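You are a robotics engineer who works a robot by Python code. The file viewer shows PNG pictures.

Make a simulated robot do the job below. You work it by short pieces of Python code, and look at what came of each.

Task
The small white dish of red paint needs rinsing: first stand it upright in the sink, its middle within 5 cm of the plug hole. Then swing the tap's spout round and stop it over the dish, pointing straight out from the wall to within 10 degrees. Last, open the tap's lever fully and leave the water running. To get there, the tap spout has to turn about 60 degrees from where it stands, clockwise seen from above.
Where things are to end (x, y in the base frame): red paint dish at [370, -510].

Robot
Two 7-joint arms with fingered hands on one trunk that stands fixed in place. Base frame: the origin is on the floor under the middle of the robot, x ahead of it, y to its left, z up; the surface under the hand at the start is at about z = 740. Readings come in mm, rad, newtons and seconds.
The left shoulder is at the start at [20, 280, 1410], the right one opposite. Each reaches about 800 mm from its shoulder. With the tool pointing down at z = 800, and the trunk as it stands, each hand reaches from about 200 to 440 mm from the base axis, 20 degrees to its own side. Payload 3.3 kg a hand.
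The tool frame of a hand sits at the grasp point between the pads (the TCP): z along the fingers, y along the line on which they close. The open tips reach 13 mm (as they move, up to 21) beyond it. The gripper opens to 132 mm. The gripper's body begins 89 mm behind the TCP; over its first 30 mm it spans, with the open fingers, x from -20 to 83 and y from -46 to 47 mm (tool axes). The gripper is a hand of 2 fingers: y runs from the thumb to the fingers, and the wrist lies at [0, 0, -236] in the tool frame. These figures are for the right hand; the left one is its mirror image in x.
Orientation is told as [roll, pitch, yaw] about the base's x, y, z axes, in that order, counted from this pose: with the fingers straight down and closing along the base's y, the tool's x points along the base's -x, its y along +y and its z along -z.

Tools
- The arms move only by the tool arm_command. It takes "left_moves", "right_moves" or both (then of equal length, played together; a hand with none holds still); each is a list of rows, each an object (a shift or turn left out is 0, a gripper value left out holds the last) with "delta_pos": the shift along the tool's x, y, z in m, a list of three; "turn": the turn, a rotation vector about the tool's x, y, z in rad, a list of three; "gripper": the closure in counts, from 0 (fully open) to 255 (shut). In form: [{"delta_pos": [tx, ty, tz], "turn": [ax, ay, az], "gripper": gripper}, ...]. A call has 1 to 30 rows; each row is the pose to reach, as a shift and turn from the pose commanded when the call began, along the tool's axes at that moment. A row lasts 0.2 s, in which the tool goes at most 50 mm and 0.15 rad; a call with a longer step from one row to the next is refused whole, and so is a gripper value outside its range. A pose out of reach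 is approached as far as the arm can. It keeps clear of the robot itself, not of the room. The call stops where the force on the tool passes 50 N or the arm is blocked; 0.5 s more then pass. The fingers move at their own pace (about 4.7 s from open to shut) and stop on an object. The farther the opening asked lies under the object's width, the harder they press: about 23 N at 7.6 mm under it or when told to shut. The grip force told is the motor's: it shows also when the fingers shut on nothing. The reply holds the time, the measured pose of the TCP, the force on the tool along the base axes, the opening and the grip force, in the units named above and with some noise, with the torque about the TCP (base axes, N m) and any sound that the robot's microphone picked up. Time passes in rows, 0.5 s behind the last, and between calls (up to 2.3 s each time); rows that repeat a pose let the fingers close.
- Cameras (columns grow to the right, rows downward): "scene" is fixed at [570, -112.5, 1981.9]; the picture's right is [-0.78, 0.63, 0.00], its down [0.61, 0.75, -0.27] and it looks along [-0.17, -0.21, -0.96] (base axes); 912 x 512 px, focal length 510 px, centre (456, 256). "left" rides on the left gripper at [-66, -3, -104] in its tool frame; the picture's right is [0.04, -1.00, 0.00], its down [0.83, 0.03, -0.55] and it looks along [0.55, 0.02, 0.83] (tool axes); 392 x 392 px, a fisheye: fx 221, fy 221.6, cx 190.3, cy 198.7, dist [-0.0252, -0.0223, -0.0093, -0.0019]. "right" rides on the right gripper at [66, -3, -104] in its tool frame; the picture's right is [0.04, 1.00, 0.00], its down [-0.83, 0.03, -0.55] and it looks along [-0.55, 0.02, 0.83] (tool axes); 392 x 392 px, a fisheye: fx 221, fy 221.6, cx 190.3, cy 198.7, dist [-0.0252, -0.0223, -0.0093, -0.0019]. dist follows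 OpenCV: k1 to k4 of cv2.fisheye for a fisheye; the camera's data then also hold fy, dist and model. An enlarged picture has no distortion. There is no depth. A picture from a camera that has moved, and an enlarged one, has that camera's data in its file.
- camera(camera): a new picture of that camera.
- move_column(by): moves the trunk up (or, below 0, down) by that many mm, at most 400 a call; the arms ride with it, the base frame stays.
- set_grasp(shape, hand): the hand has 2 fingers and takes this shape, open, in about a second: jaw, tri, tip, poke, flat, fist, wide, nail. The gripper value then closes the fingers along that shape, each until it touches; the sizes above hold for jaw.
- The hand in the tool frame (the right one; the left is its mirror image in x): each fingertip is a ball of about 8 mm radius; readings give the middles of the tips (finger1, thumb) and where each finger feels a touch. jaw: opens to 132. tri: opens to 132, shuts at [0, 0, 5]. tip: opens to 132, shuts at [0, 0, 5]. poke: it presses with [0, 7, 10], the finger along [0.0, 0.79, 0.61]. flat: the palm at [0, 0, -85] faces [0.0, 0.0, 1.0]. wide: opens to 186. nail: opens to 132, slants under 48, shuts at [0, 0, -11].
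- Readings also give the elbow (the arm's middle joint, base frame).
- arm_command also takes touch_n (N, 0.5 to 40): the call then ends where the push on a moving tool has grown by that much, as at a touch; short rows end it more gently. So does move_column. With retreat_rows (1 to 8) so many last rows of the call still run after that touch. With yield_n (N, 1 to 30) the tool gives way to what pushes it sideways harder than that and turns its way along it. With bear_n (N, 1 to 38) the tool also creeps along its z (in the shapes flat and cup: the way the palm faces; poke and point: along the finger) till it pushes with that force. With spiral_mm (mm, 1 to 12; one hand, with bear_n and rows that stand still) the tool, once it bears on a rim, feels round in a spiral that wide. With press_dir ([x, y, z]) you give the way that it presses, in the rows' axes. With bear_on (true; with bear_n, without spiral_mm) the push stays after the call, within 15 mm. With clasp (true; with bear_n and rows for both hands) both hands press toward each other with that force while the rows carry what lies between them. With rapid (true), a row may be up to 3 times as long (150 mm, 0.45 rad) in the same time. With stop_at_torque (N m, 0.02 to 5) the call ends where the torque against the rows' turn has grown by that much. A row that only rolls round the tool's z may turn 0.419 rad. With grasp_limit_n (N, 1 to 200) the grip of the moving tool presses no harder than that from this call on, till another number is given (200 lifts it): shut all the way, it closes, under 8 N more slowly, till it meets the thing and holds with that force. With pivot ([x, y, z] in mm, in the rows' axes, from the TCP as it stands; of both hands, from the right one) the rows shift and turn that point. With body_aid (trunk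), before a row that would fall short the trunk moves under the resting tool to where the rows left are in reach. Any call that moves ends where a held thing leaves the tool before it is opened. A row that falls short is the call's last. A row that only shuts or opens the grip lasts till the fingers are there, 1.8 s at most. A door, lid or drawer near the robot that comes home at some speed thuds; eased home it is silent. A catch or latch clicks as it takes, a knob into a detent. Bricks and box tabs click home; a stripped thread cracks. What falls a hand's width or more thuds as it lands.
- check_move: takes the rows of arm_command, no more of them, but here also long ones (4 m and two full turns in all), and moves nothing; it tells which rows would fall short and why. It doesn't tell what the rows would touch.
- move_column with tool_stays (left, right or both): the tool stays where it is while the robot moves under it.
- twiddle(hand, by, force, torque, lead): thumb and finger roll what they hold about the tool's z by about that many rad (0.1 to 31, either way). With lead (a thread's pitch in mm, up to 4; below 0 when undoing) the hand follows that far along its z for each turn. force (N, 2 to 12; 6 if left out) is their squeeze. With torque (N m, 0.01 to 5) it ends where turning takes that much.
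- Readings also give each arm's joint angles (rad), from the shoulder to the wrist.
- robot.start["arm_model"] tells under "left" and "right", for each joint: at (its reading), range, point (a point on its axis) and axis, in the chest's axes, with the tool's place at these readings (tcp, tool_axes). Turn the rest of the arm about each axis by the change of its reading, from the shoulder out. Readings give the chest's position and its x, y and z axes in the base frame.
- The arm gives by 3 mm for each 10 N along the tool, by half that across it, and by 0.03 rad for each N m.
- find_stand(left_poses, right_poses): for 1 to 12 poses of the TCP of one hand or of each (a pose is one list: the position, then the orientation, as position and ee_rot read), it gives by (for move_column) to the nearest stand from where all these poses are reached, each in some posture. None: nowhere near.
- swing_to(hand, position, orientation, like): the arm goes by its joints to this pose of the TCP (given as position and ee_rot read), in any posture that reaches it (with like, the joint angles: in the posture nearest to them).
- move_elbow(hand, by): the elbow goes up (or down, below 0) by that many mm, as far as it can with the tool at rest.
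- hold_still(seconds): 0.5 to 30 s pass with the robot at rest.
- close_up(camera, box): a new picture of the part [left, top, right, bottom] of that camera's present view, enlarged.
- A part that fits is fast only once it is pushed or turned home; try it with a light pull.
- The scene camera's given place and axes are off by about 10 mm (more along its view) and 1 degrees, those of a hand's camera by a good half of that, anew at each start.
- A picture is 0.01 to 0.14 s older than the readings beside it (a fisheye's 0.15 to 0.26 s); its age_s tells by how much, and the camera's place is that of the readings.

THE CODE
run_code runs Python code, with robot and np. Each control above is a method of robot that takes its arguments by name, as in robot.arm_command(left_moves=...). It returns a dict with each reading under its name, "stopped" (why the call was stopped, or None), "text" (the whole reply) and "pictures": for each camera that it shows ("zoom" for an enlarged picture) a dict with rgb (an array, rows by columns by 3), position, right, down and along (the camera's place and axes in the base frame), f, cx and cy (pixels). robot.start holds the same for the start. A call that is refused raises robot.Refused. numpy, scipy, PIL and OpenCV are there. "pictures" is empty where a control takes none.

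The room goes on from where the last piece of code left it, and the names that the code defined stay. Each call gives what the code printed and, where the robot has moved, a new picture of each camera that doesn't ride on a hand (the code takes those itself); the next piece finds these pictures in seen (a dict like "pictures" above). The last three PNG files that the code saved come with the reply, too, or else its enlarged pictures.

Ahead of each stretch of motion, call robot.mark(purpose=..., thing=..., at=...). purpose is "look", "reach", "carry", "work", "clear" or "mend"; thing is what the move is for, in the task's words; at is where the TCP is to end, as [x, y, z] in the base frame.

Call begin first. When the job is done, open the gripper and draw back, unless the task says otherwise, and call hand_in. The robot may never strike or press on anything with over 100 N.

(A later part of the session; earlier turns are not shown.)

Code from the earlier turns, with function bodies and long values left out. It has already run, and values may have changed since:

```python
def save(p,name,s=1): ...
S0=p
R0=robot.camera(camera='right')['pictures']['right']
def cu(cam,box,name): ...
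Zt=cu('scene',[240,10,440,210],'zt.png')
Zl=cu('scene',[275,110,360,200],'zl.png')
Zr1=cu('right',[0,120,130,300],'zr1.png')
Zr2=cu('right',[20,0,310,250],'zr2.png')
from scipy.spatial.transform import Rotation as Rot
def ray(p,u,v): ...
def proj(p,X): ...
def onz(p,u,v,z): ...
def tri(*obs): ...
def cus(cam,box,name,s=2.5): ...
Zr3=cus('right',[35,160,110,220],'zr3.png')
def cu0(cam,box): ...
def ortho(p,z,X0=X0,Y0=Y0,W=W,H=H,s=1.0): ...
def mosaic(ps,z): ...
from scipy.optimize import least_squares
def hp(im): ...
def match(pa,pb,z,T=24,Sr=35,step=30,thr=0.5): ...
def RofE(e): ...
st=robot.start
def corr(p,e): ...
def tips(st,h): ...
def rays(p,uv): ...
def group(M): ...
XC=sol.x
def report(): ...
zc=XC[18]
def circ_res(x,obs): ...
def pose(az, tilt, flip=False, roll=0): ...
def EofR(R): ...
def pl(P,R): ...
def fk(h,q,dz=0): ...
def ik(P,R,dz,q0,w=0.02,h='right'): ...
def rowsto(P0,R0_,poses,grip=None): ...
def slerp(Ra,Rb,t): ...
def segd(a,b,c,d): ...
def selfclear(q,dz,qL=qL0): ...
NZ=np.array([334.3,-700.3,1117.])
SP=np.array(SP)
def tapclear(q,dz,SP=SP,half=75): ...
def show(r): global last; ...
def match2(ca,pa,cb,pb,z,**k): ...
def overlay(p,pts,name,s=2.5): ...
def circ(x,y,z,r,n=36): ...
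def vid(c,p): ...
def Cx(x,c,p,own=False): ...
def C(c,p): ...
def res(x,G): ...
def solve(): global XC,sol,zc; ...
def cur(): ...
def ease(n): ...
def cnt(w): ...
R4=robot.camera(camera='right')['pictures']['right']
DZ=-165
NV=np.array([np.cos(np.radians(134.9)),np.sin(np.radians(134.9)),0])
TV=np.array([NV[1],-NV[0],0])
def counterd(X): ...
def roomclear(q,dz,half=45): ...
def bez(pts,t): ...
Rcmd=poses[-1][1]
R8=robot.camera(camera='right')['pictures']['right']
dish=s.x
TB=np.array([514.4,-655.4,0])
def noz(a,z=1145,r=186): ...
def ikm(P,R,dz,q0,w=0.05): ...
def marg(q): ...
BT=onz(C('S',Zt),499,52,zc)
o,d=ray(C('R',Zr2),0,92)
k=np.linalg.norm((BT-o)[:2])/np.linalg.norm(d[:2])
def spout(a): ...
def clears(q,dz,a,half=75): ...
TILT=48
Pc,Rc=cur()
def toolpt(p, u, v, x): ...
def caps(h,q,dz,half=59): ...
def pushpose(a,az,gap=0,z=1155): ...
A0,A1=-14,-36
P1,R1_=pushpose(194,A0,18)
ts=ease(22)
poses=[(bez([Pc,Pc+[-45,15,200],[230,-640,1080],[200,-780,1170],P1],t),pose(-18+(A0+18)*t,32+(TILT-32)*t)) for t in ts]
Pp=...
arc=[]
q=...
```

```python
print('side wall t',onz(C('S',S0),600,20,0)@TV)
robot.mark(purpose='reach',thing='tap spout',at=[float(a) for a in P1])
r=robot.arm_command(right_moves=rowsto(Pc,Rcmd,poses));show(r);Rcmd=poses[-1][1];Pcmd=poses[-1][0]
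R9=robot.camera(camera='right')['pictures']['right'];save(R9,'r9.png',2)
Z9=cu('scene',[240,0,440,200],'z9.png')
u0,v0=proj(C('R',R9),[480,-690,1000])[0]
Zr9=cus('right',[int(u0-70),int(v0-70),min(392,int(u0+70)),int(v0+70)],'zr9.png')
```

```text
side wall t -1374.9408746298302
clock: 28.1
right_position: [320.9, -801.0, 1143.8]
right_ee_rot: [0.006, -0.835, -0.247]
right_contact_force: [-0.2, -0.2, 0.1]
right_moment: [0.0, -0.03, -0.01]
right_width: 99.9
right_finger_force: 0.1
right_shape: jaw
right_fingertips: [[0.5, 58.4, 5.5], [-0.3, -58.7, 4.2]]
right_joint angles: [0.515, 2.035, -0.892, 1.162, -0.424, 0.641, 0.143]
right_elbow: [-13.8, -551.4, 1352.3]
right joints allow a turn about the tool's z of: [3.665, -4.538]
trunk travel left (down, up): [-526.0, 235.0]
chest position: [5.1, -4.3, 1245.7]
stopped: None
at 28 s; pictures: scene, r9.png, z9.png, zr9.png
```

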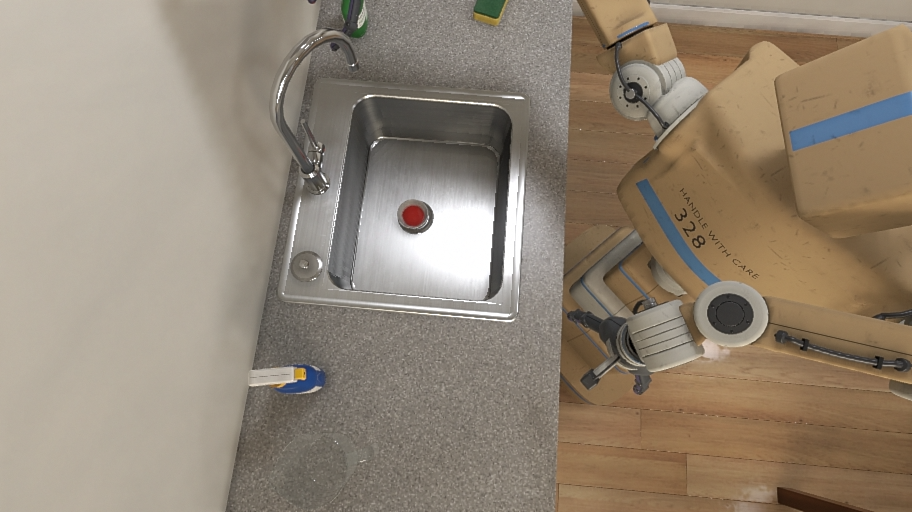

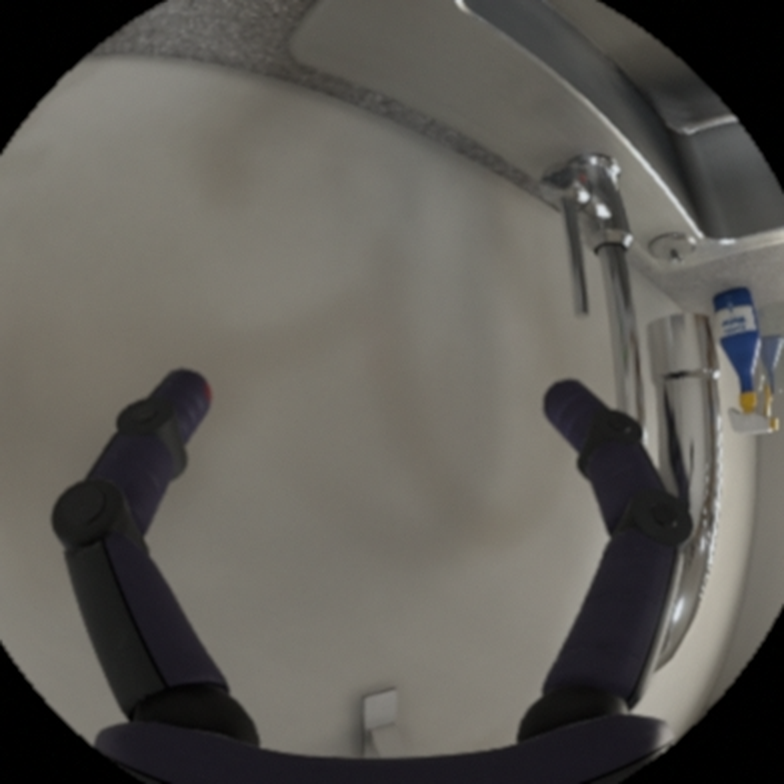

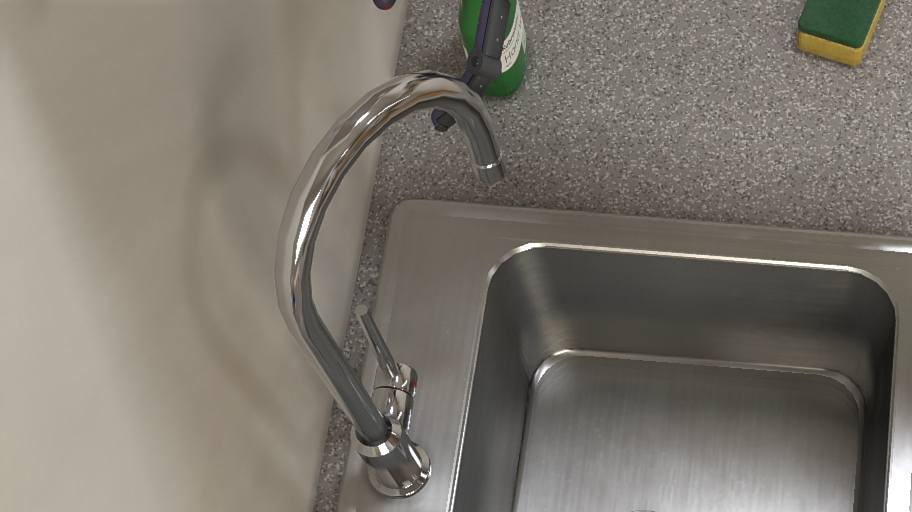

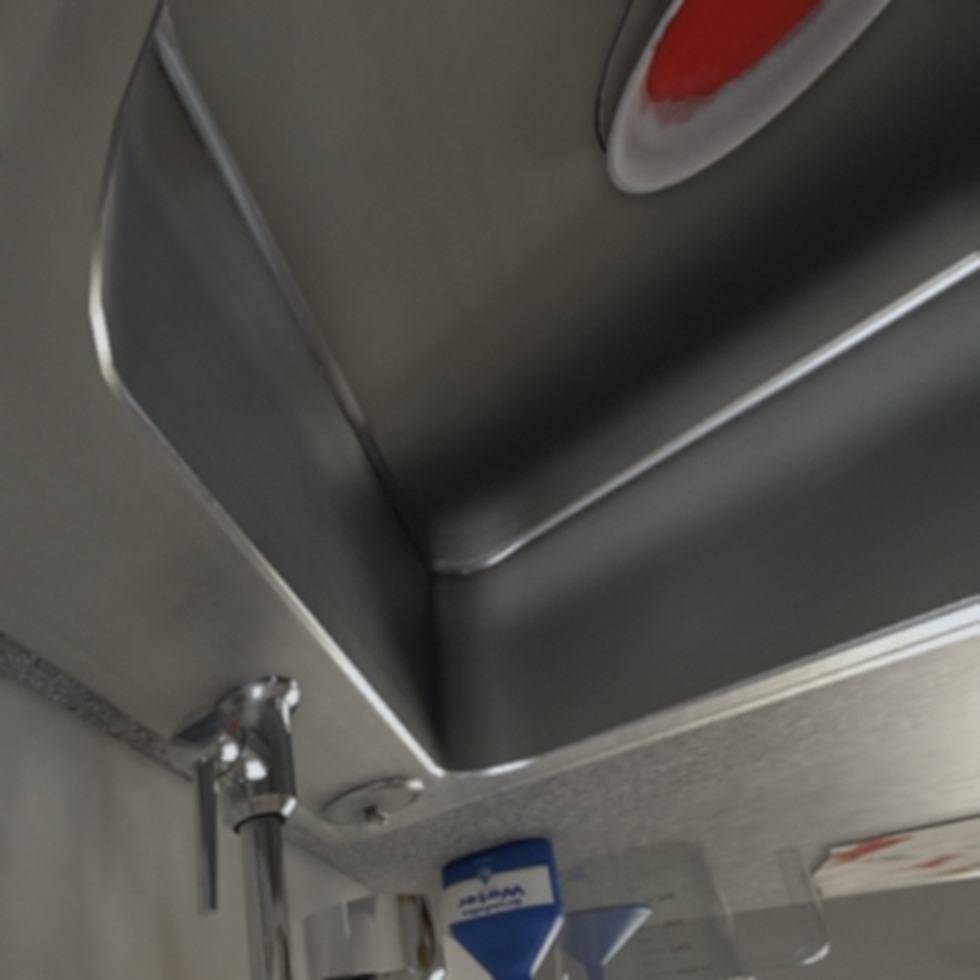

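```python
X,e=tri((C('S',Zt),491,150),(C('R',Zr1),128,78),(C('R',R9),680/2,322/2));print('nozzle',X,e)
print('lever tip',tri((C('S',Zl),373,63),(C('R',Zr3),151/2.5,648/2.5),(C('R',Zr9),207/2.5,912/2.5)))
assert np.linalg.norm(X-NZ)<6
Zr9b=cus('right',[262,68,322,128],'zr9b.png')
Pc,Rc=cur();poses=[]
L=18+186*np.radians(59)
for t in ease(24):
    s_=t*L
    if s_<18: P,R=pushpose(194,A0,18-s_)
    else:
        f=(s_-18)/(L-18);P,R=pushpose(194-59*f,A0+(A1-A0)*f)
    poses.append((P,R))
rows=rowsto(Pcmd,Rcmd,poses)
c=robot.check_move(right_moves=rows)['text'];print(c);assert c.startswith('every row')
robot.mark(purpose='work',thing='tap spout',at=[float(a) for a in poses[-1][0]])
r=robot.arm_command(right_moves=rows);show(r);Rcmd=poses[-1][1];Pcmd=poses[-1][0]
R10=robot.camera(camera='right')['pictures']['right'];save(R10,'r10.png',2)
Z10=cu('scene',[240,50,440,250],'z10.png')
```

```text
nozzle [ 334.318 -702.642 1115.059] [1.3, 0.7, 1.1]
lever tip (array([ 468.134, -703.687, 1068.188]), [0.5, 0.3, 0.5])
every row is in reach
right fingertips at the last pose, as now bent (base frame): [[381.0, -554.0, 1140.0], [312.0, -648.0, 1140.0]]
clock: 33.5
right_position: [343.3, -599.2, 1143.9]
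right_ee_rot: [0.001, -0.837, -0.627]
right_contact_force: [0.5, -0.1, -0.5]
right_moment: [-0.02, 0.0, 0.02]
right_width: 99.4
right_finger_force: 0.1
right_shape: jaw
right_fingertips: [[-0.3, 57.0, 4.3], [-0.3, -58.7, 4.2]]
right_touch: [[1.3, 72.4, -17.0], -]
right_joint angles: [0.435, 2.271, -0.459, 2.288, -0.838, -0.278, 1.18]
right_elbow: [-24.7, -512.5, 1416.6]
right joints allow a turn about the tool's z of: [1.745, -4.189]
trunk travel left (down, up): [-526.0, 235.0]
chest position: [6.9, -2.9, 1243.0]
stopped: None
at 33 s; pictures: scene, zr9b.png, r10.png, z10.png
```

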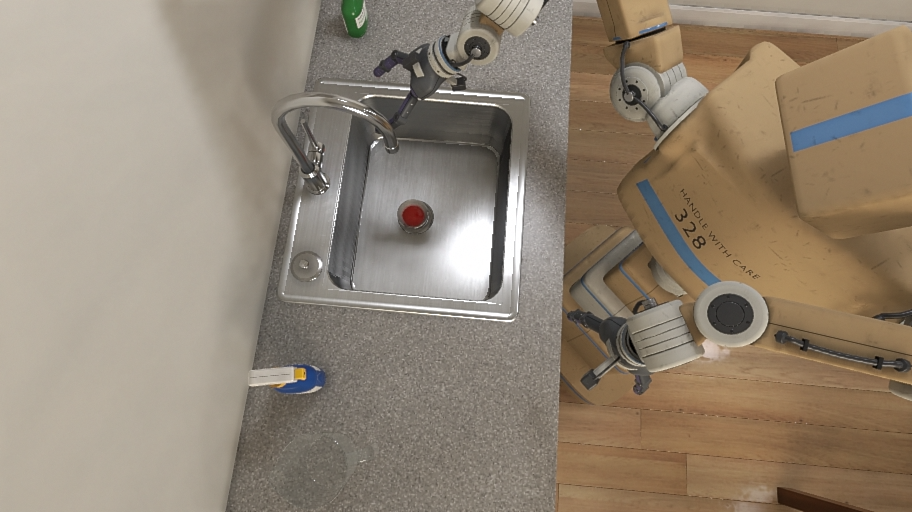

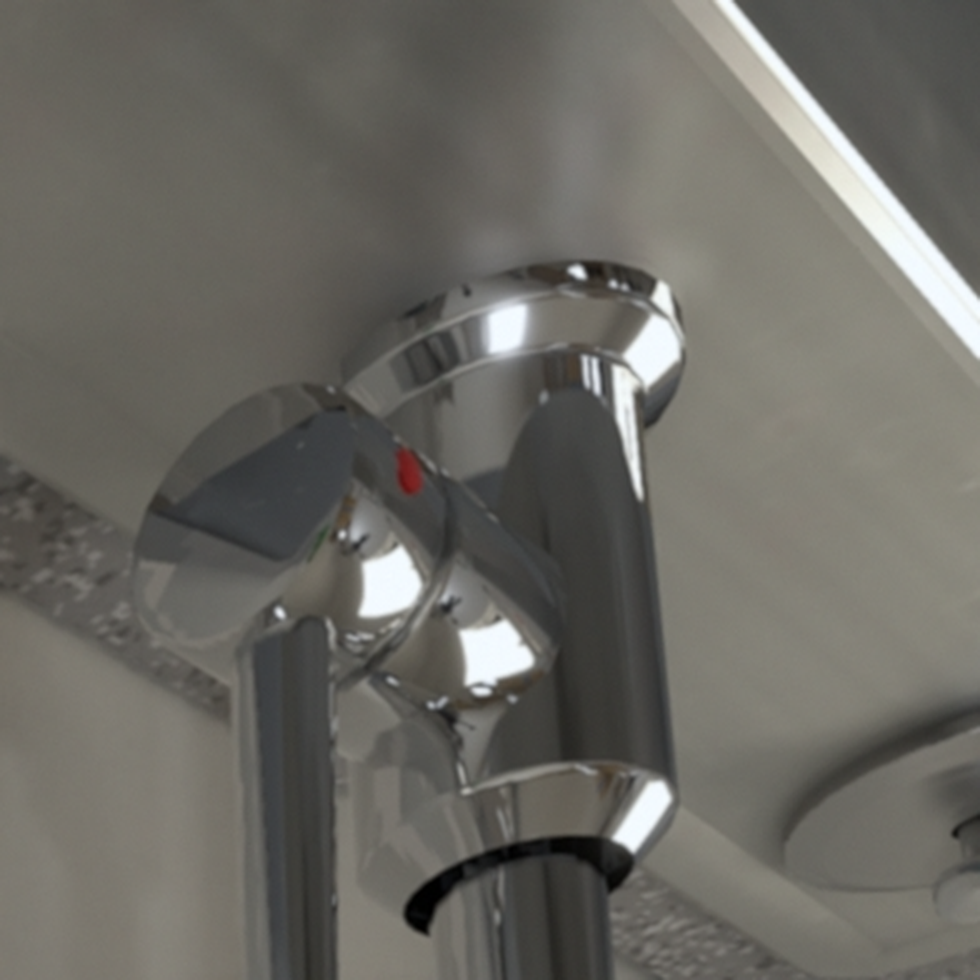

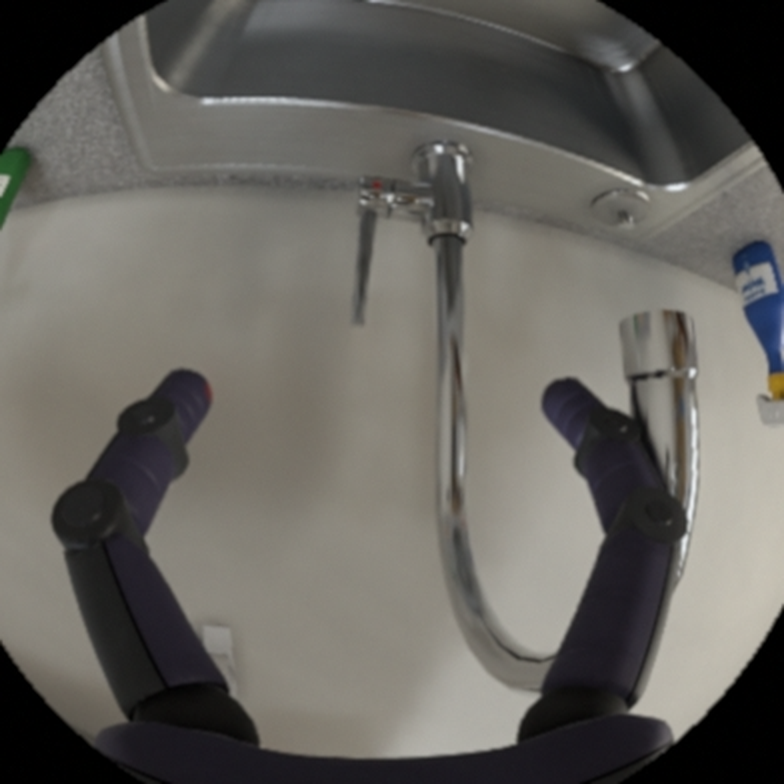

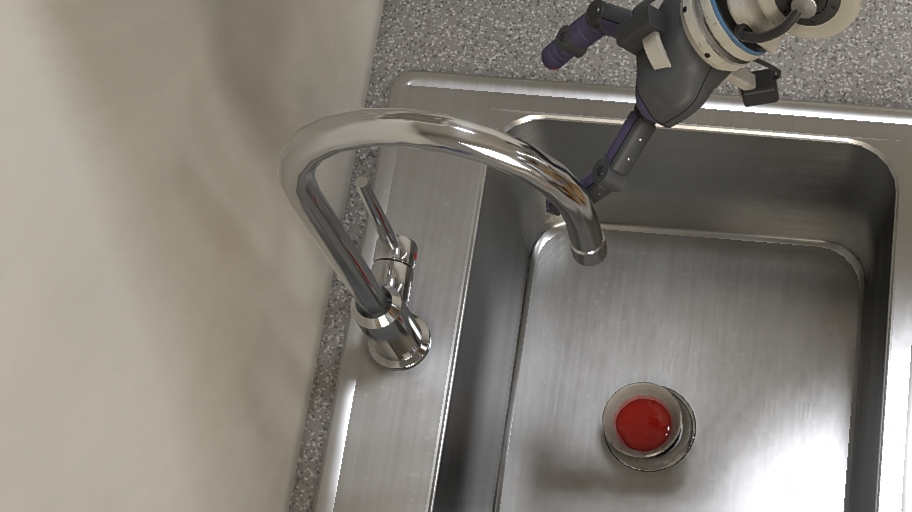

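```python
X,e=tri((C('S',Z10),591,254),(C('R',R10),656/2,320/2));v=X-TB
print('nozzle',X,e,'angle',np.degrees(np.arctan2(v[1],v[0])),'from dish',np.linalg.norm(X[:2]-dish[:2]))
Zr10=cus('right',[155,62,265,172],'zr10.png')
LT=np.array([468.,-703.4,1068.4]);LR=np.array([472.3,-699.8,975.1])
overlay(C('R',Zr10),np.array([LT,LR]),'zr10.png')
print('t,n',LT@TV,LT@NV,LR@TV,LR@NV,TB@TV,TB@NV)
RL=pose(-36,TILT);FP=np.array([0,58.5,-8])
Lc=LR+(LT-LR)*(1050-LR[2])/(LT[2]-LR[2])
PL=Lc+TV*24-RL@FP;print(PL)
poses=[(bez([Pcmd,Pcmd-TV*30-NV*20+[0,0,-15],PL-RL[:,2]*70,PL],t),RL) for t in ease(12)]
q=np.array(last['right_joint angles'])
for P,R in poses:
    q,e=ikm(P,R,DZ,q,w=0.3);cs=caps('right',q,DZ);print(P.round(),q.round(2),round(e,2),clears(q,DZ,135,59),round(min(segd(a,b,LR,LT)-r-5.5 for a,b,r in cs)))
print(robot.check_move(right_moves=rowsto(Pcmd,Rcmd,poses+[(PL-TV*70-[0,0,20],RL)]))['text'])
```

```text
nozzle [ 380.507 -521.064 1115.217] [0.7, 0.7] angle 134.90540068665658 from dish 8.886708395474065
t,n -165.0070187603047 -828.5941369330562 -159.42001980364594 -829.0793612711662 -98.25821489730991 -827.3462656017697
[ 456.272 -736.571 1044.647]
[ 345. -600. 1142.] [ 0.41  2.22 -0.45  2.25 -0.87 -0.29  1.16] 0.0 {'arm': 46, 'f1': 1, 'th': 118, 'room': 229, 'bottle': 247, 'wall': 200} 161
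[ 345. -607. 1139.] [ 0.44  2.19 -0.47  2.23 -0.88 -0.3   1.12] 0.0 {'arm': 48, 'f1': 6, 'th': 123, 'room': 225, 'bottle': 241, 'wall': 196} 158
[ 348. -617. 1134.] [ 0.47  2.16 -0.51  2.19 -0.87 -0.3   1.07] 0.0 {'arm': 49, 'f1': 13, 'th': 130, 'room': 217, 'bottle': 232, 'wall': 186} 151
[ 355. -632. 1127.] [ 0.47  2.12 -0.54  2.13 -0.85 -0.31  1.  ] 0.0 {'arm': 50, 'f1': 21, 'th': 137, 'room': 205, 'bottle': 222, 'wall': 171} 134
[ 366. -650. 1118.] [ 0.45  2.06 -0.55  2.03 -0.82 -0.31  0.92] 0.0 {'arm': 51, 'f1': 32, 'th': 146, 'room': 191, 'bottle': 212, 'wall': 150} 110
[ 382. -669. 1106.] [ 0.4   1.99 -0.52  1.92 -0.79 -0.3   0.83] 0.0 {'arm': 56, 'f1': 48, 'th': 151, 'room': 176, 'bottle': 204, 'wall': 125} 83
[ 401. -688. 1093.] [ 0.31  1.91 -0.45  1.78 -0.77 -0.3   0.74] 0.0 {'arm': 61, 'f1': 53, 'th': 143, 'room': 162, 'bottle': 199, 'wall': 99} 54
[ 419. -706. 1079.] [ 0.18  1.82 -0.31  1.65 -0.77 -0.29  0.64] 0.0 {'arm': 64, 'f1': 34, 'th': 138, 'room': 148, 'bottle': 196, 'wall': 74} 29
[ 435. -719. 1066.] [-0.08  1.8  -0.11  1.54 -0.7  -0.26  0.6 ] 0.0 {'arm': 61, 'f1': 22, 'th': 135, 'room': 135, 'bottle': 195, 'wall': 53} 13
[ 446. -729. 1055.] [-0.31  1.84  0.01  1.45 -0.61 -0.21  0.62] 0.0 {'arm': 59, 'f1': 17, 'th': 134, 'room': 124, 'bottle': 196, 'wall': 37} 8
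[ 454. -735. 1047.] [-0.44  1.86  0.07  1.4  -0.55 -0.18  0.64] 0.0 {'arm': 59, 'f1': 16, 'th': 134, 'room': 117, 'bottle': 198, 'wall': 28} 8
[ 456. -737. 1045.] [-0.49  1.87  0.09  1.38 -0.53 -0.17  0.65] 0.0 {'arm': 60, 'f1': 16, 'th': 134, 'room': 114, 'bottle': 198, 'wall': 25} 8
every row is in reach
right fingertips at the last pose, as now bent (base frame): [[442.0, -743.0, 1021.0], [373.0, -836.0, 1022.0]]
at 33 s; pictures: scene, zr10.png
```

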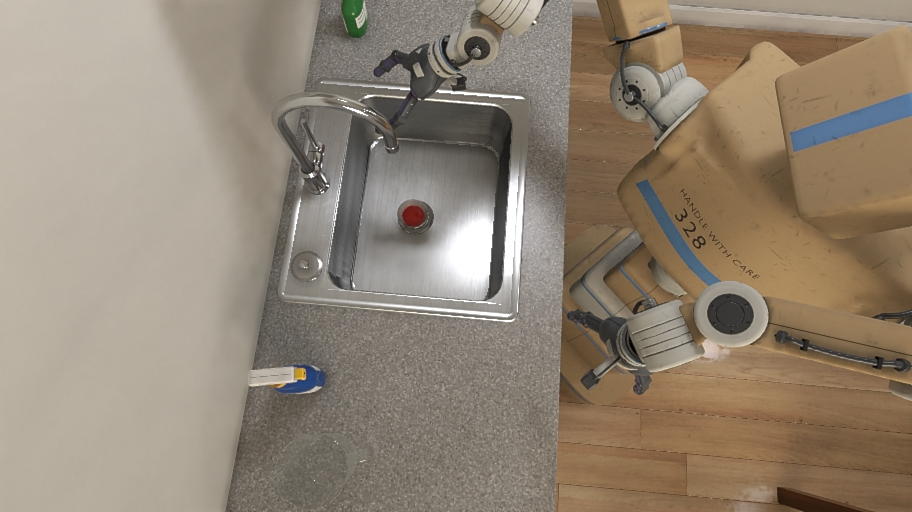

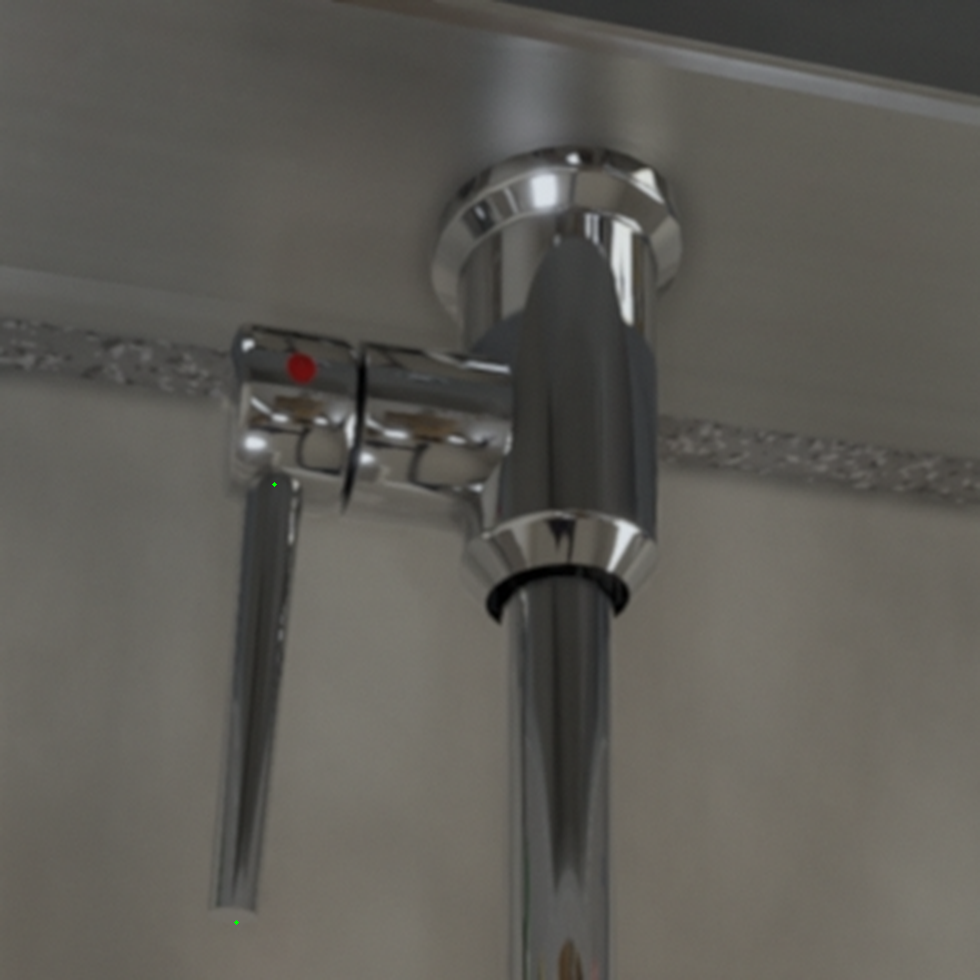

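```python
robot.mark(purpose='reach',thing="tap's lever",at=[float(a) for a in PL])
r=robot.arm_command(right_moves=rowsto(Pcmd,Rcmd,poses));show(r);Rcmd=poses[-1][1];Pcmd=poses[-1][0]
R11=robot.camera(camera='right')['pictures']['right'];save(R11,'r11.png',2)
Z11=cu('scene',[260,70,380,200],'z11.png')
```

```text
clock: 36.8
right_position: [455.9, -735.5, 1044.2]
right_ee_rot: [0.001, -0.837, -0.627]
right_contact_force: [0.2, -0.3, 0.3]
right_moment: [0.07, -0.02, 0.01]
right_width: 99.2
right_finger_force: 0.0
right_shape: jaw
right_fingertips: [[0.1, 58.0, 4.6], [-0.3, -58.7, 4.2]]
right_joint angles: [-0.368, 1.845, 0.047, 1.426, -0.576, -0.199, 0.627]
right_elbow: [80.0, -559.5, 1305.0]
right joints allow a turn about the tool's z of: [2.618, -4.538]
trunk travel left (down, up): [-526.0, 235.0]
chest position: [5.8, -4.8, 1243.6]
stopped: None
at 37 s; pictures: scene, r11.png, z11.png
```

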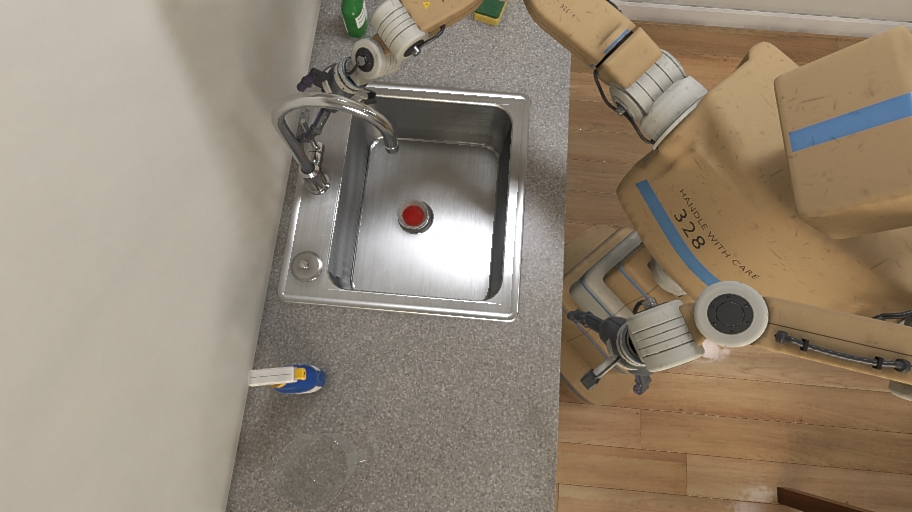

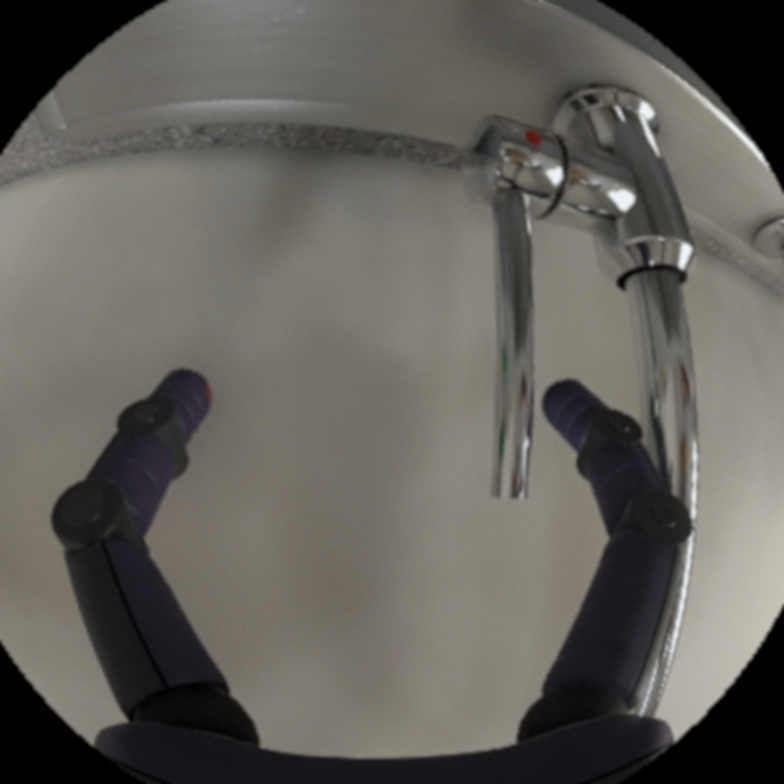

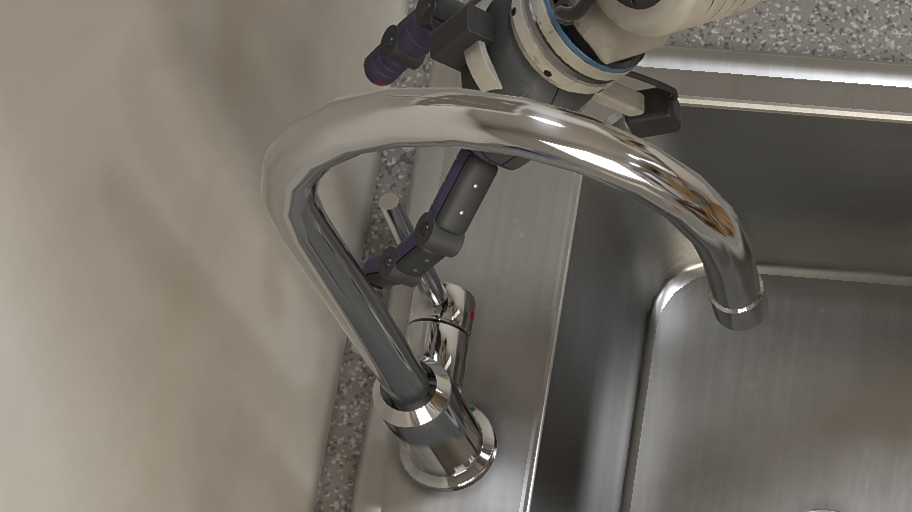

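```python
PIV=TV*(-153)+NV*(-829)+[0,0,957]
F0=PL+RL@FP;GAP=10;Fc=F0-TV*GAP;RAD=np.linalg.norm((Fc-PIV)-NV*((Fc-PIV)@NV))
AX=np.cross([0,0,1.],-TV)
def levpose(s_):
    if s_<GAP: F=F0-TV*s_
    else: F=PIV+Rot.from_rotvec(AX*(s_-GAP)/RAD).apply(Fc-PIV)
    return F-RL@FP,RL
ss=np.cumsum([3.5]*2+[2]*6+[3]*22)
poses=[levpose(s_) for s_ in ss];print(poses[-1][0],np.degrees((ss[-1]-GAP)/RAD))
robot.mark(purpose='work',thing="tap's lever",at=[float(a) for a in poses[-1][0]])
r=robot.arm_command(right_moves=rowsto(Pcmd,Rcmd,poses),touch_n=7);show(r)
R12=robot.camera(camera='right')['pictures']['right'];save(R12,'r12.png',2)
Z12=cu('scene',[260,60,440,250],'z12.png')
```

```text
[ 400.984 -791.667 1018.272] 46.1807107318643
clock: 39.4
right_position: [443.6, -750.3, 1044.9]
right_ee_rot: [0.001, -0.836, -0.629]
right_contact_force: [5.9, 3.6, -0.8]
right_moment: [-0.03, 0.02, -0.18]
right_width: 103.9
right_finger_force: 0.1
right_shape: jaw
right_fingertips: [[0.0, 62.4, 3.4], [-0.3, -58.7, 4.2]]
right_touch: [[2.1, 59.1, -4.7], -]
right_joint angles: [-0.23, 1.798, -0.045, 1.41, -0.597, -0.188, 0.555]
right_elbow: [66.5, -560.6, 1301.1]
right joints allow a turn about the tool's z of: [2.618, -4.538]
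trunk travel left (down, up): [-526.0, 235.0]
chest position: [7.8, -3.6, 1244.8]
stopped in row 11 (right hand): the force on the tool changed by as much as was asked; the commanded pose now lies on the row's line, as far along as the tool got
stopped: stopped in row 11 (right hand): the force on the tool changed by as much as was asked; the commanded pose now lies on the row's line, as far along as the tool got
at 39 s; pictures: scene, r12.png, z12.png
```

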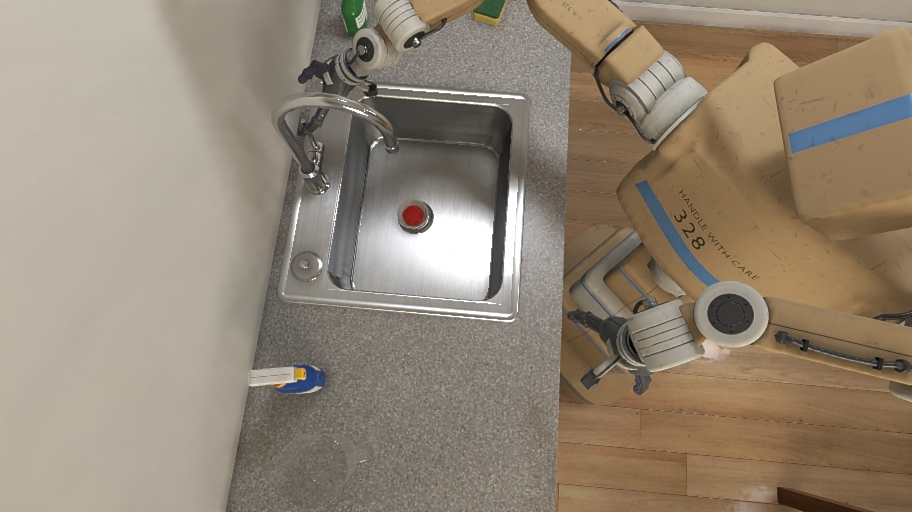

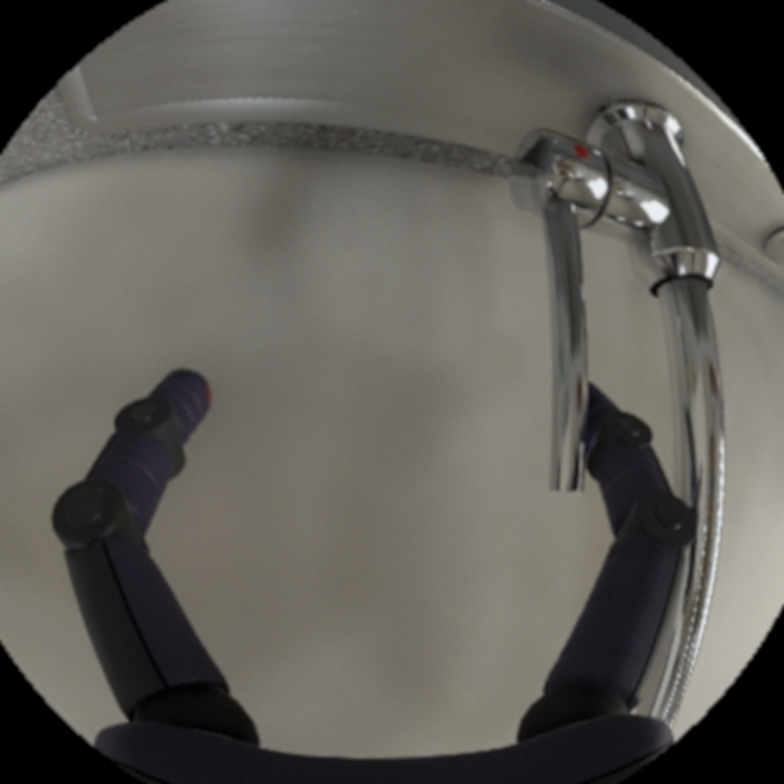

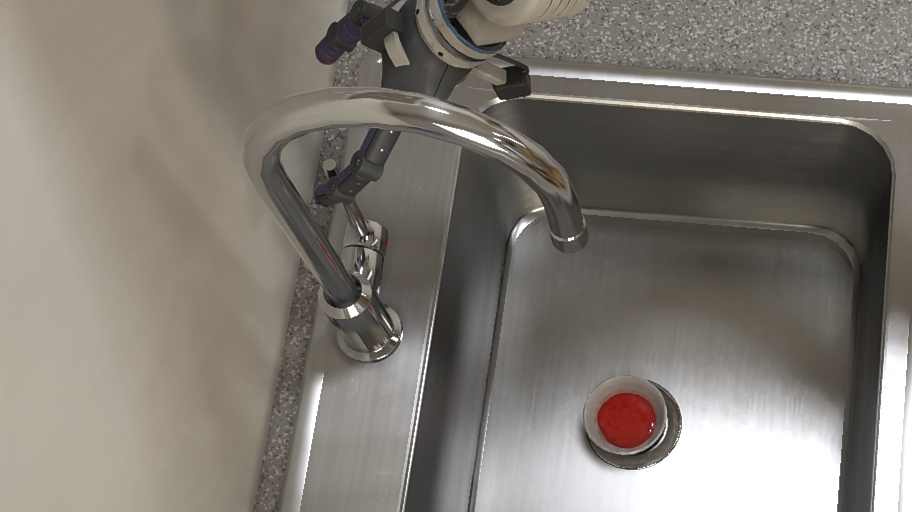

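```python
Z13=cu('scene',[275,110,360,200],'z13.png')
print('tip',tri((C('S',Zl),373,63),(C('R',R11),510/2,498/2),(C('R',R12),568/2,491/2),(C('R',Zr10),233/2.5,913/2.5)))
print('red',tri((C('S',Zl),494,228),(C('R',R11),533/2,137/2),(C('R',Zr10),301/2.5,368/2.5),(C('R',Zr9b),409/2.5,471/2.5)))
pts=[]
for u_,v_ in [(300,383),(215,413),(150,500),(133,570),(150,630),(345,400),(352,470),(325,550),(270,612)]:
    o,d=ray(C('R',Zr9b),u_/2.5,v_/2.5);X=o+d*(-167-o@TV)/(d@TV);pts.append([X@NV,X[2]])
pts=np.array(pts);s=least_squares(lambda x:np.hypot(*(pts-x[:2]).T)-x[2],[-828,958,19]);print('hub',s.x,s.fun)
X,_=tri((C('S',Zl),373,63),(C('R',R11),510/2,498/2),(C('R',R12),568/2,491/2),(C('R',Zr10),233/2.5,913/2.5));print(X@TV,X@NV);LT=X
```

```text
tip (array([ 467.284, -702.619, 1067.691]), [1.0, 0.2, 1.4, 1.1])
red (array([ 461.222, -685.733,  962.313]), [0.4, 0.7, 0.8, 1.0])
hub [-829.747  962.141   16.59 ] [-0.325  0.793  0.075 -0.566 -0.139 -0.014 -0.653  0.335  0.495]
-164.96341050249032 -827.5353943816677
at 39 s; pictures: z13.png
```

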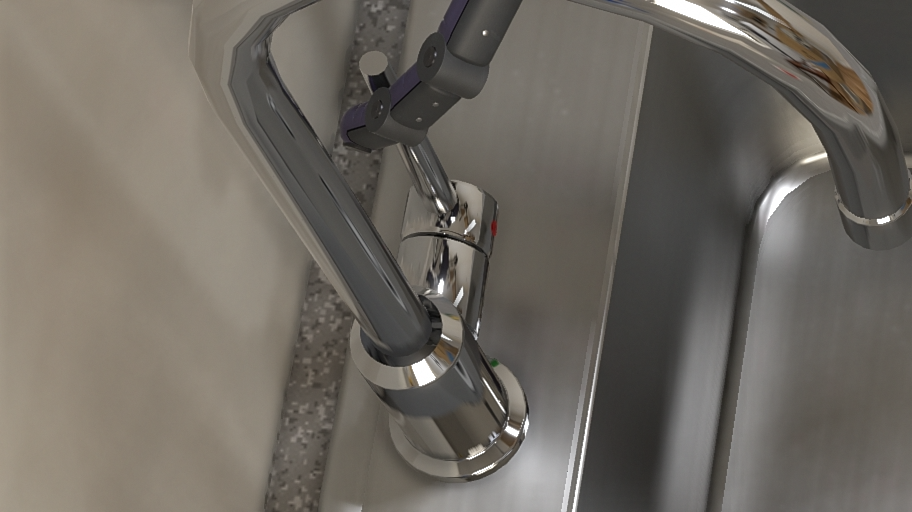

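```python
RH=pose(-43,TILT);HUB=TV*(-165)+NV*(-828)+[0,0,962];LL=106;UP=np.array([0,0,1.])
def hookpose(th,gap=0):
    a=np.radians(th);d=np.sin(a)*NV+np.cos(a)*UP;b=-np.cos(a)*NV+np.sin(a)*UP
    if th<=TILT: return HUB+LL*d+5.5*b-RH@np.array([8+gap,58.8,-8]),RH
    return HUB+(LL-13)*d+(13.5+gap)*b-RH@np.array([0,58.8,5]),RH
Pc,Rc=cur();PH,_=hookpose(0,3)
poses=[(bez([Pc,Pc+TV*28+UP*5,PH+TV*30+UP*8,PH],t),slerp(RL,RH,t)) for t in ease(7)]
q=np.array(last['right_joint angles'])
for P,R in poses+[hookpose(a) for a in (15,30,45,60,75,90)]:
    q,e=ikm(P,R,DZ,q,w=0.3);print(P.round(),q.round(2),round(e,2),clears(q,DZ,135,59),round(segd(P+R@[0,58.8,5],P+R@[0,58.8,-25],LT-[0,0,30],LT),1))
c=robot.check_move(right_moves=rowsto(Pc,RL,poses+[hookpose(a) for a in (15,30,45,60,75,90)]))['text'];print(c);assert c.startswith('every row')
robot.mark(purpose='reach',thing="tap's lever",at=[float(a) for a in PH])
r=robot.arm_command(right_moves=rowsto(Pc,RL,poses));show(r);Rcmd=RH;Pcmd=PH
R14=robot.camera(camera='right')['pictures']['right'];save(R14,'r14.png',2)
Z14=cu('scene',[270,80,360,170],'z14.png')
Pc,Rc=cur();print('lever top in tool frame',Rc.T@(LT-Pc))
```

```text
[ 447. -747. 1046.] [-0.42  1.84  0.05  1.37 -0.55 -0.16  0.61] 0.0 {'arm': 73, 'f1': 31, 'th': 149, 'room': 115, 'bottle': 184, 'wall': 25} 10.7
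[ 453. -742. 1050.] [-0.47  1.88  0.09  1.38 -0.56 -0.17  0.67] 0.0 {'arm': 61, 'f1': 22, 'th': 140, 'room': 119, 'bottle': 193, 'wall': 25} 19.1
[ 457. -739. 1058.] [-0.49  1.91  0.12  1.38 -0.59 -0.18  0.72] 0.0 {'arm': 51, 'f1': 17, 'th': 135, 'room': 127, 'bottle': 199, 'wall': 26} 24.6
[ 457. -741. 1067.] [-0.49  1.93  0.13  1.37 -0.62 -0.18  0.75] 0.0 {'arm': 48, 'f1': 20, 'th': 137, 'room': 136, 'bottle': 198, 'wall': 26} 25.0
[ 451. -748. 1072.] [-0.47  1.93  0.12  1.36 -0.64 -0.18  0.75] 0.0 {'arm': 53, 'f1': 28, 'th': 145, 'room': 141, 'bottle': 190, 'wall': 26} 20.8
[ 444. -756. 1072.] [-0.44  1.91  0.1   1.35 -0.65 -0.19  0.74] 0.0 {'arm': 60, 'f1': 38, 'th': 155, 'room': 141, 'bottle': 181, 'wall': 27} 16.4
[ 441. -759. 1071.] [-0.42  1.9   0.09  1.35 -0.66 -0.19  0.73] 0.0 {'arm': 63, 'f1': 43, 'th': 160, 'room': 140, 'bottle': 176, 'wall': 27} 15.2
[ 420. -738. 1066.] [-0.15  1.87 -0.13  1.53 -0.7  -0.29  0.76] 0.0 {'arm': 63, 'f1': 42, 'th': 159, 'room': 136, 'bottle': 176, 'wall': 57} 6.7
[ 402. -720. 1057.] [ 0.02  1.9  -0.35  1.68 -0.66 -0.35  0.84] 0.0 {'arm': 66, 'f1': 49, 'th': 162, 'room': 126, 'bottle': 177, 'wall': 83} 32.8
[ 386. -703. 1041.] [ 0.09  1.93 -0.5   1.8  -0.6  -0.41  0.89] 0.0 {'arm': 68, 'f1': 62, 'th': 166, 'room': 111, 'bottle': 178, 'wall': 106} 55.6
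[ 373. -691. 1024.] [ 0.12  1.94 -0.6   1.88 -0.54 -0.48  0.91] 0.0 {'arm': 68, 'f1': 75, 'th': 172, 'room': 94, 'bottle': 180, 'wall': 123} 75.4
[ 364. -682. 1002.] [ 0.12  1.92 -0.67  1.92 -0.48 -0.55  0.91] 0.0 {'arm': 69, 'f1': 84, 'th': 177, 'room': 76, 'bottle': 183, 'wall': 136} 94.1
[ 359. -678.  979.] [ 0.11  1.87 -0.71  1.92 -0.41 -0.6   0.87] 0.0 {'arm': 75, 'f1': 90, 'th': 180, 'room': 57, 'bottle': 184, 'wall': 143} 111.5
every row is in reach
right fingertips at the last pose, as now bent (base frame): [[402.0, -634.0, 976.0], [319.0, -723.0, 976.0]]
clock: 41.2
right_position: [440.2, -758.7, 1071.1]
right_ee_rot: [0.001, -0.832, -0.745]
right_contact_force: [0.6, 0.0, 0.7]
right_moment: [0.05, 0.01, -0.01]
right_width: 99.2
right_finger_force: 0.1
right_shape: jaw
right_fingertips: [[-0.3, 58.2, 4.8], [-0.1, -58.9, 4.2]]
right_joint angles: [-0.309, 1.878, 0.058, 1.388, -0.703, -0.211, 0.703]
right_elbow: [78.9, -558.2, 1321.9]
right joints allow a turn about the tool's z of: [2.443, -4.538]
trunk travel left (down, up): [-526.0, 235.0]
chest position: [6.8, -3.4, 1244.0]
stopped: None
lever top in tool frame [ 14.717  59.597 -11.035]
at 41 s; pictures: scene, r14.png, z14.png
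```

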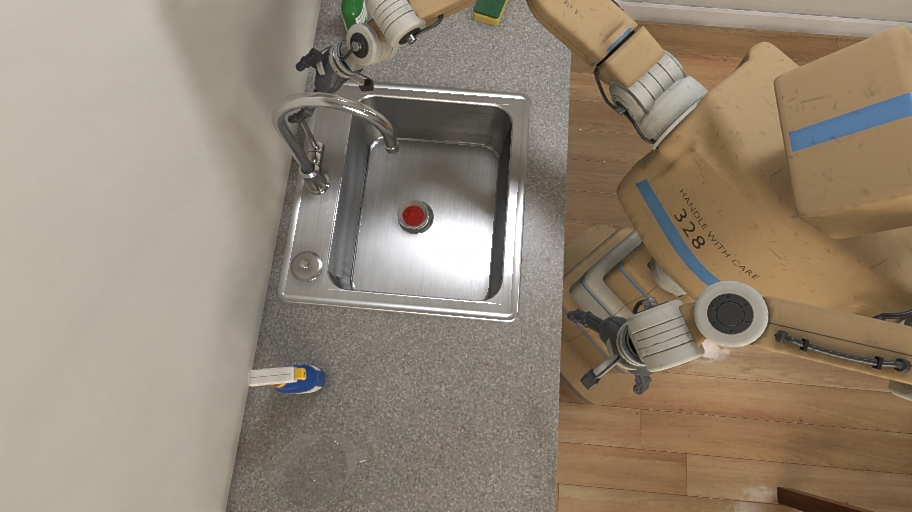

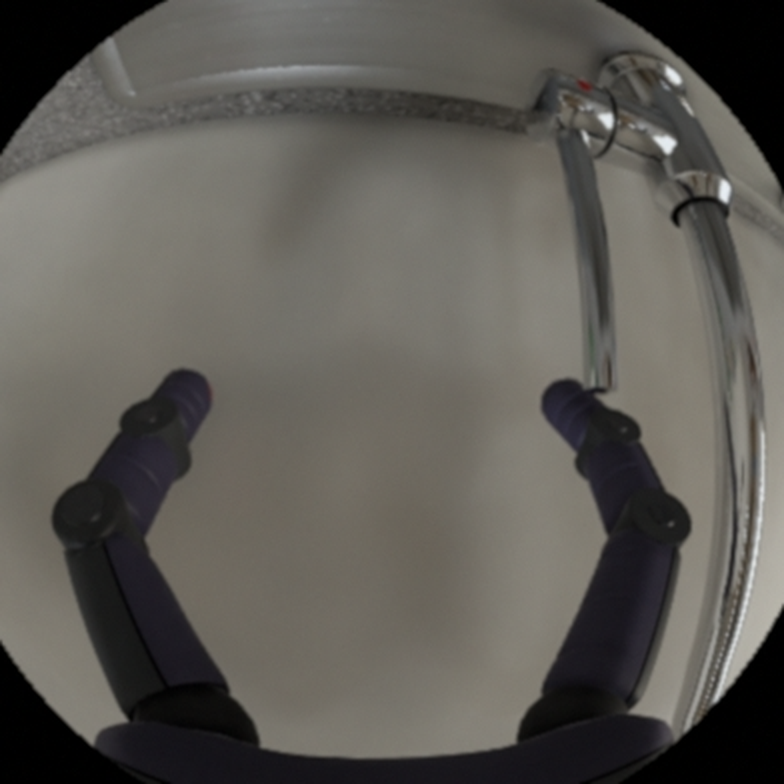

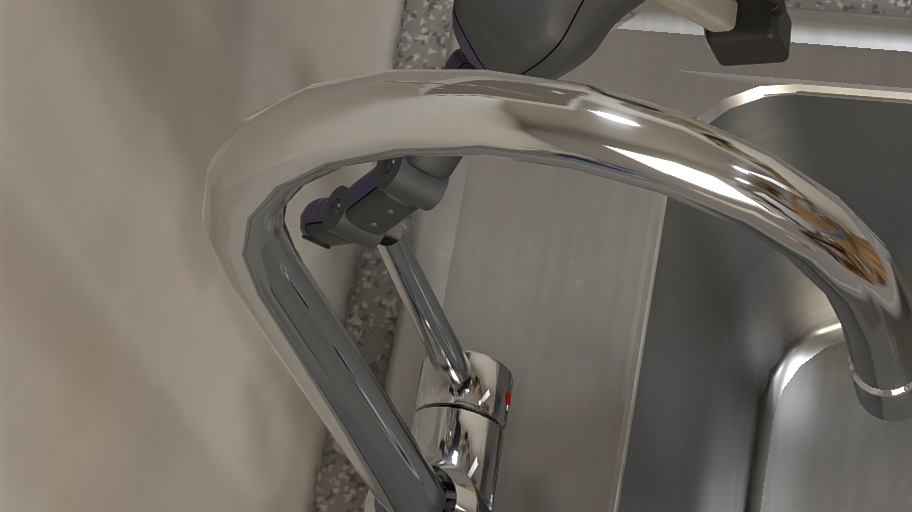

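```python
ths=np.cumsum([0.3,1.2,1.8]+[2.3]*27)
poses=[hookpose(a,max(-1.5,1-1.5*i)) for i,a in enumerate(ths)]
robot.mark(purpose='work',thing="tap's lever",at=[float(a) for a in poses[-1][0]])
r=robot.arm_command(right_moves=rowsto(Pcmd,Rcmd,poses),touch_n=10);show(r)
R15=robot.camera(camera='right')['pictures']['right'];save(R15,'r15.png',2)
Z15=cu('scene',[260,60,440,250],'z15.png')
Pc,Rc=cur();print('angle by hand',min(np.arange(0,90,.5),key=lambda a:np.linalg.norm(hookpose(a,-1.5)[0]-Pc)))
```

```text
clock: 46.2
right_position: [387.2, -708.1, 1048.1]
right_ee_rot: [0.02, -0.843, -0.772]
right_contact_force: [1.7, -1.2, 2.4]
right_moment: [0.13, -0.1, -0.17]
right_width: 98.9
right_finger_force: 0.0
right_shape: jaw
right_fingertips: [[-0.3, 58.2, 4.8], [-0.3, -59.6, 4.1]]
right_touch: [[6.2, 61.2, -4.9], -]
right_joint angles: [0.255, 1.904, -0.55, 1.812, -0.674, -0.422, 0.867]
right_elbow: [29.0, -558.1, 1329.4]
right joints allow a turn about the tool's z of: [2.269, -4.363]
trunk travel left (down, up): [-526.0, 235.0]
chest position: [6.5, -3.0, 1244.0]
stopped in row 22 (right hand): the force on the tool changed by as much as was asked; the commanded pose now lies on the row's line, as far along as the tool got
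stopped: stopped in row 22 (right hand): the force on the tool changed by as much as was asked; the commanded pose now lies on the row's line, as far along as the tool got
angle by hand 40.0
at 47 s; pictures: scene, r15.png, z15.png
```

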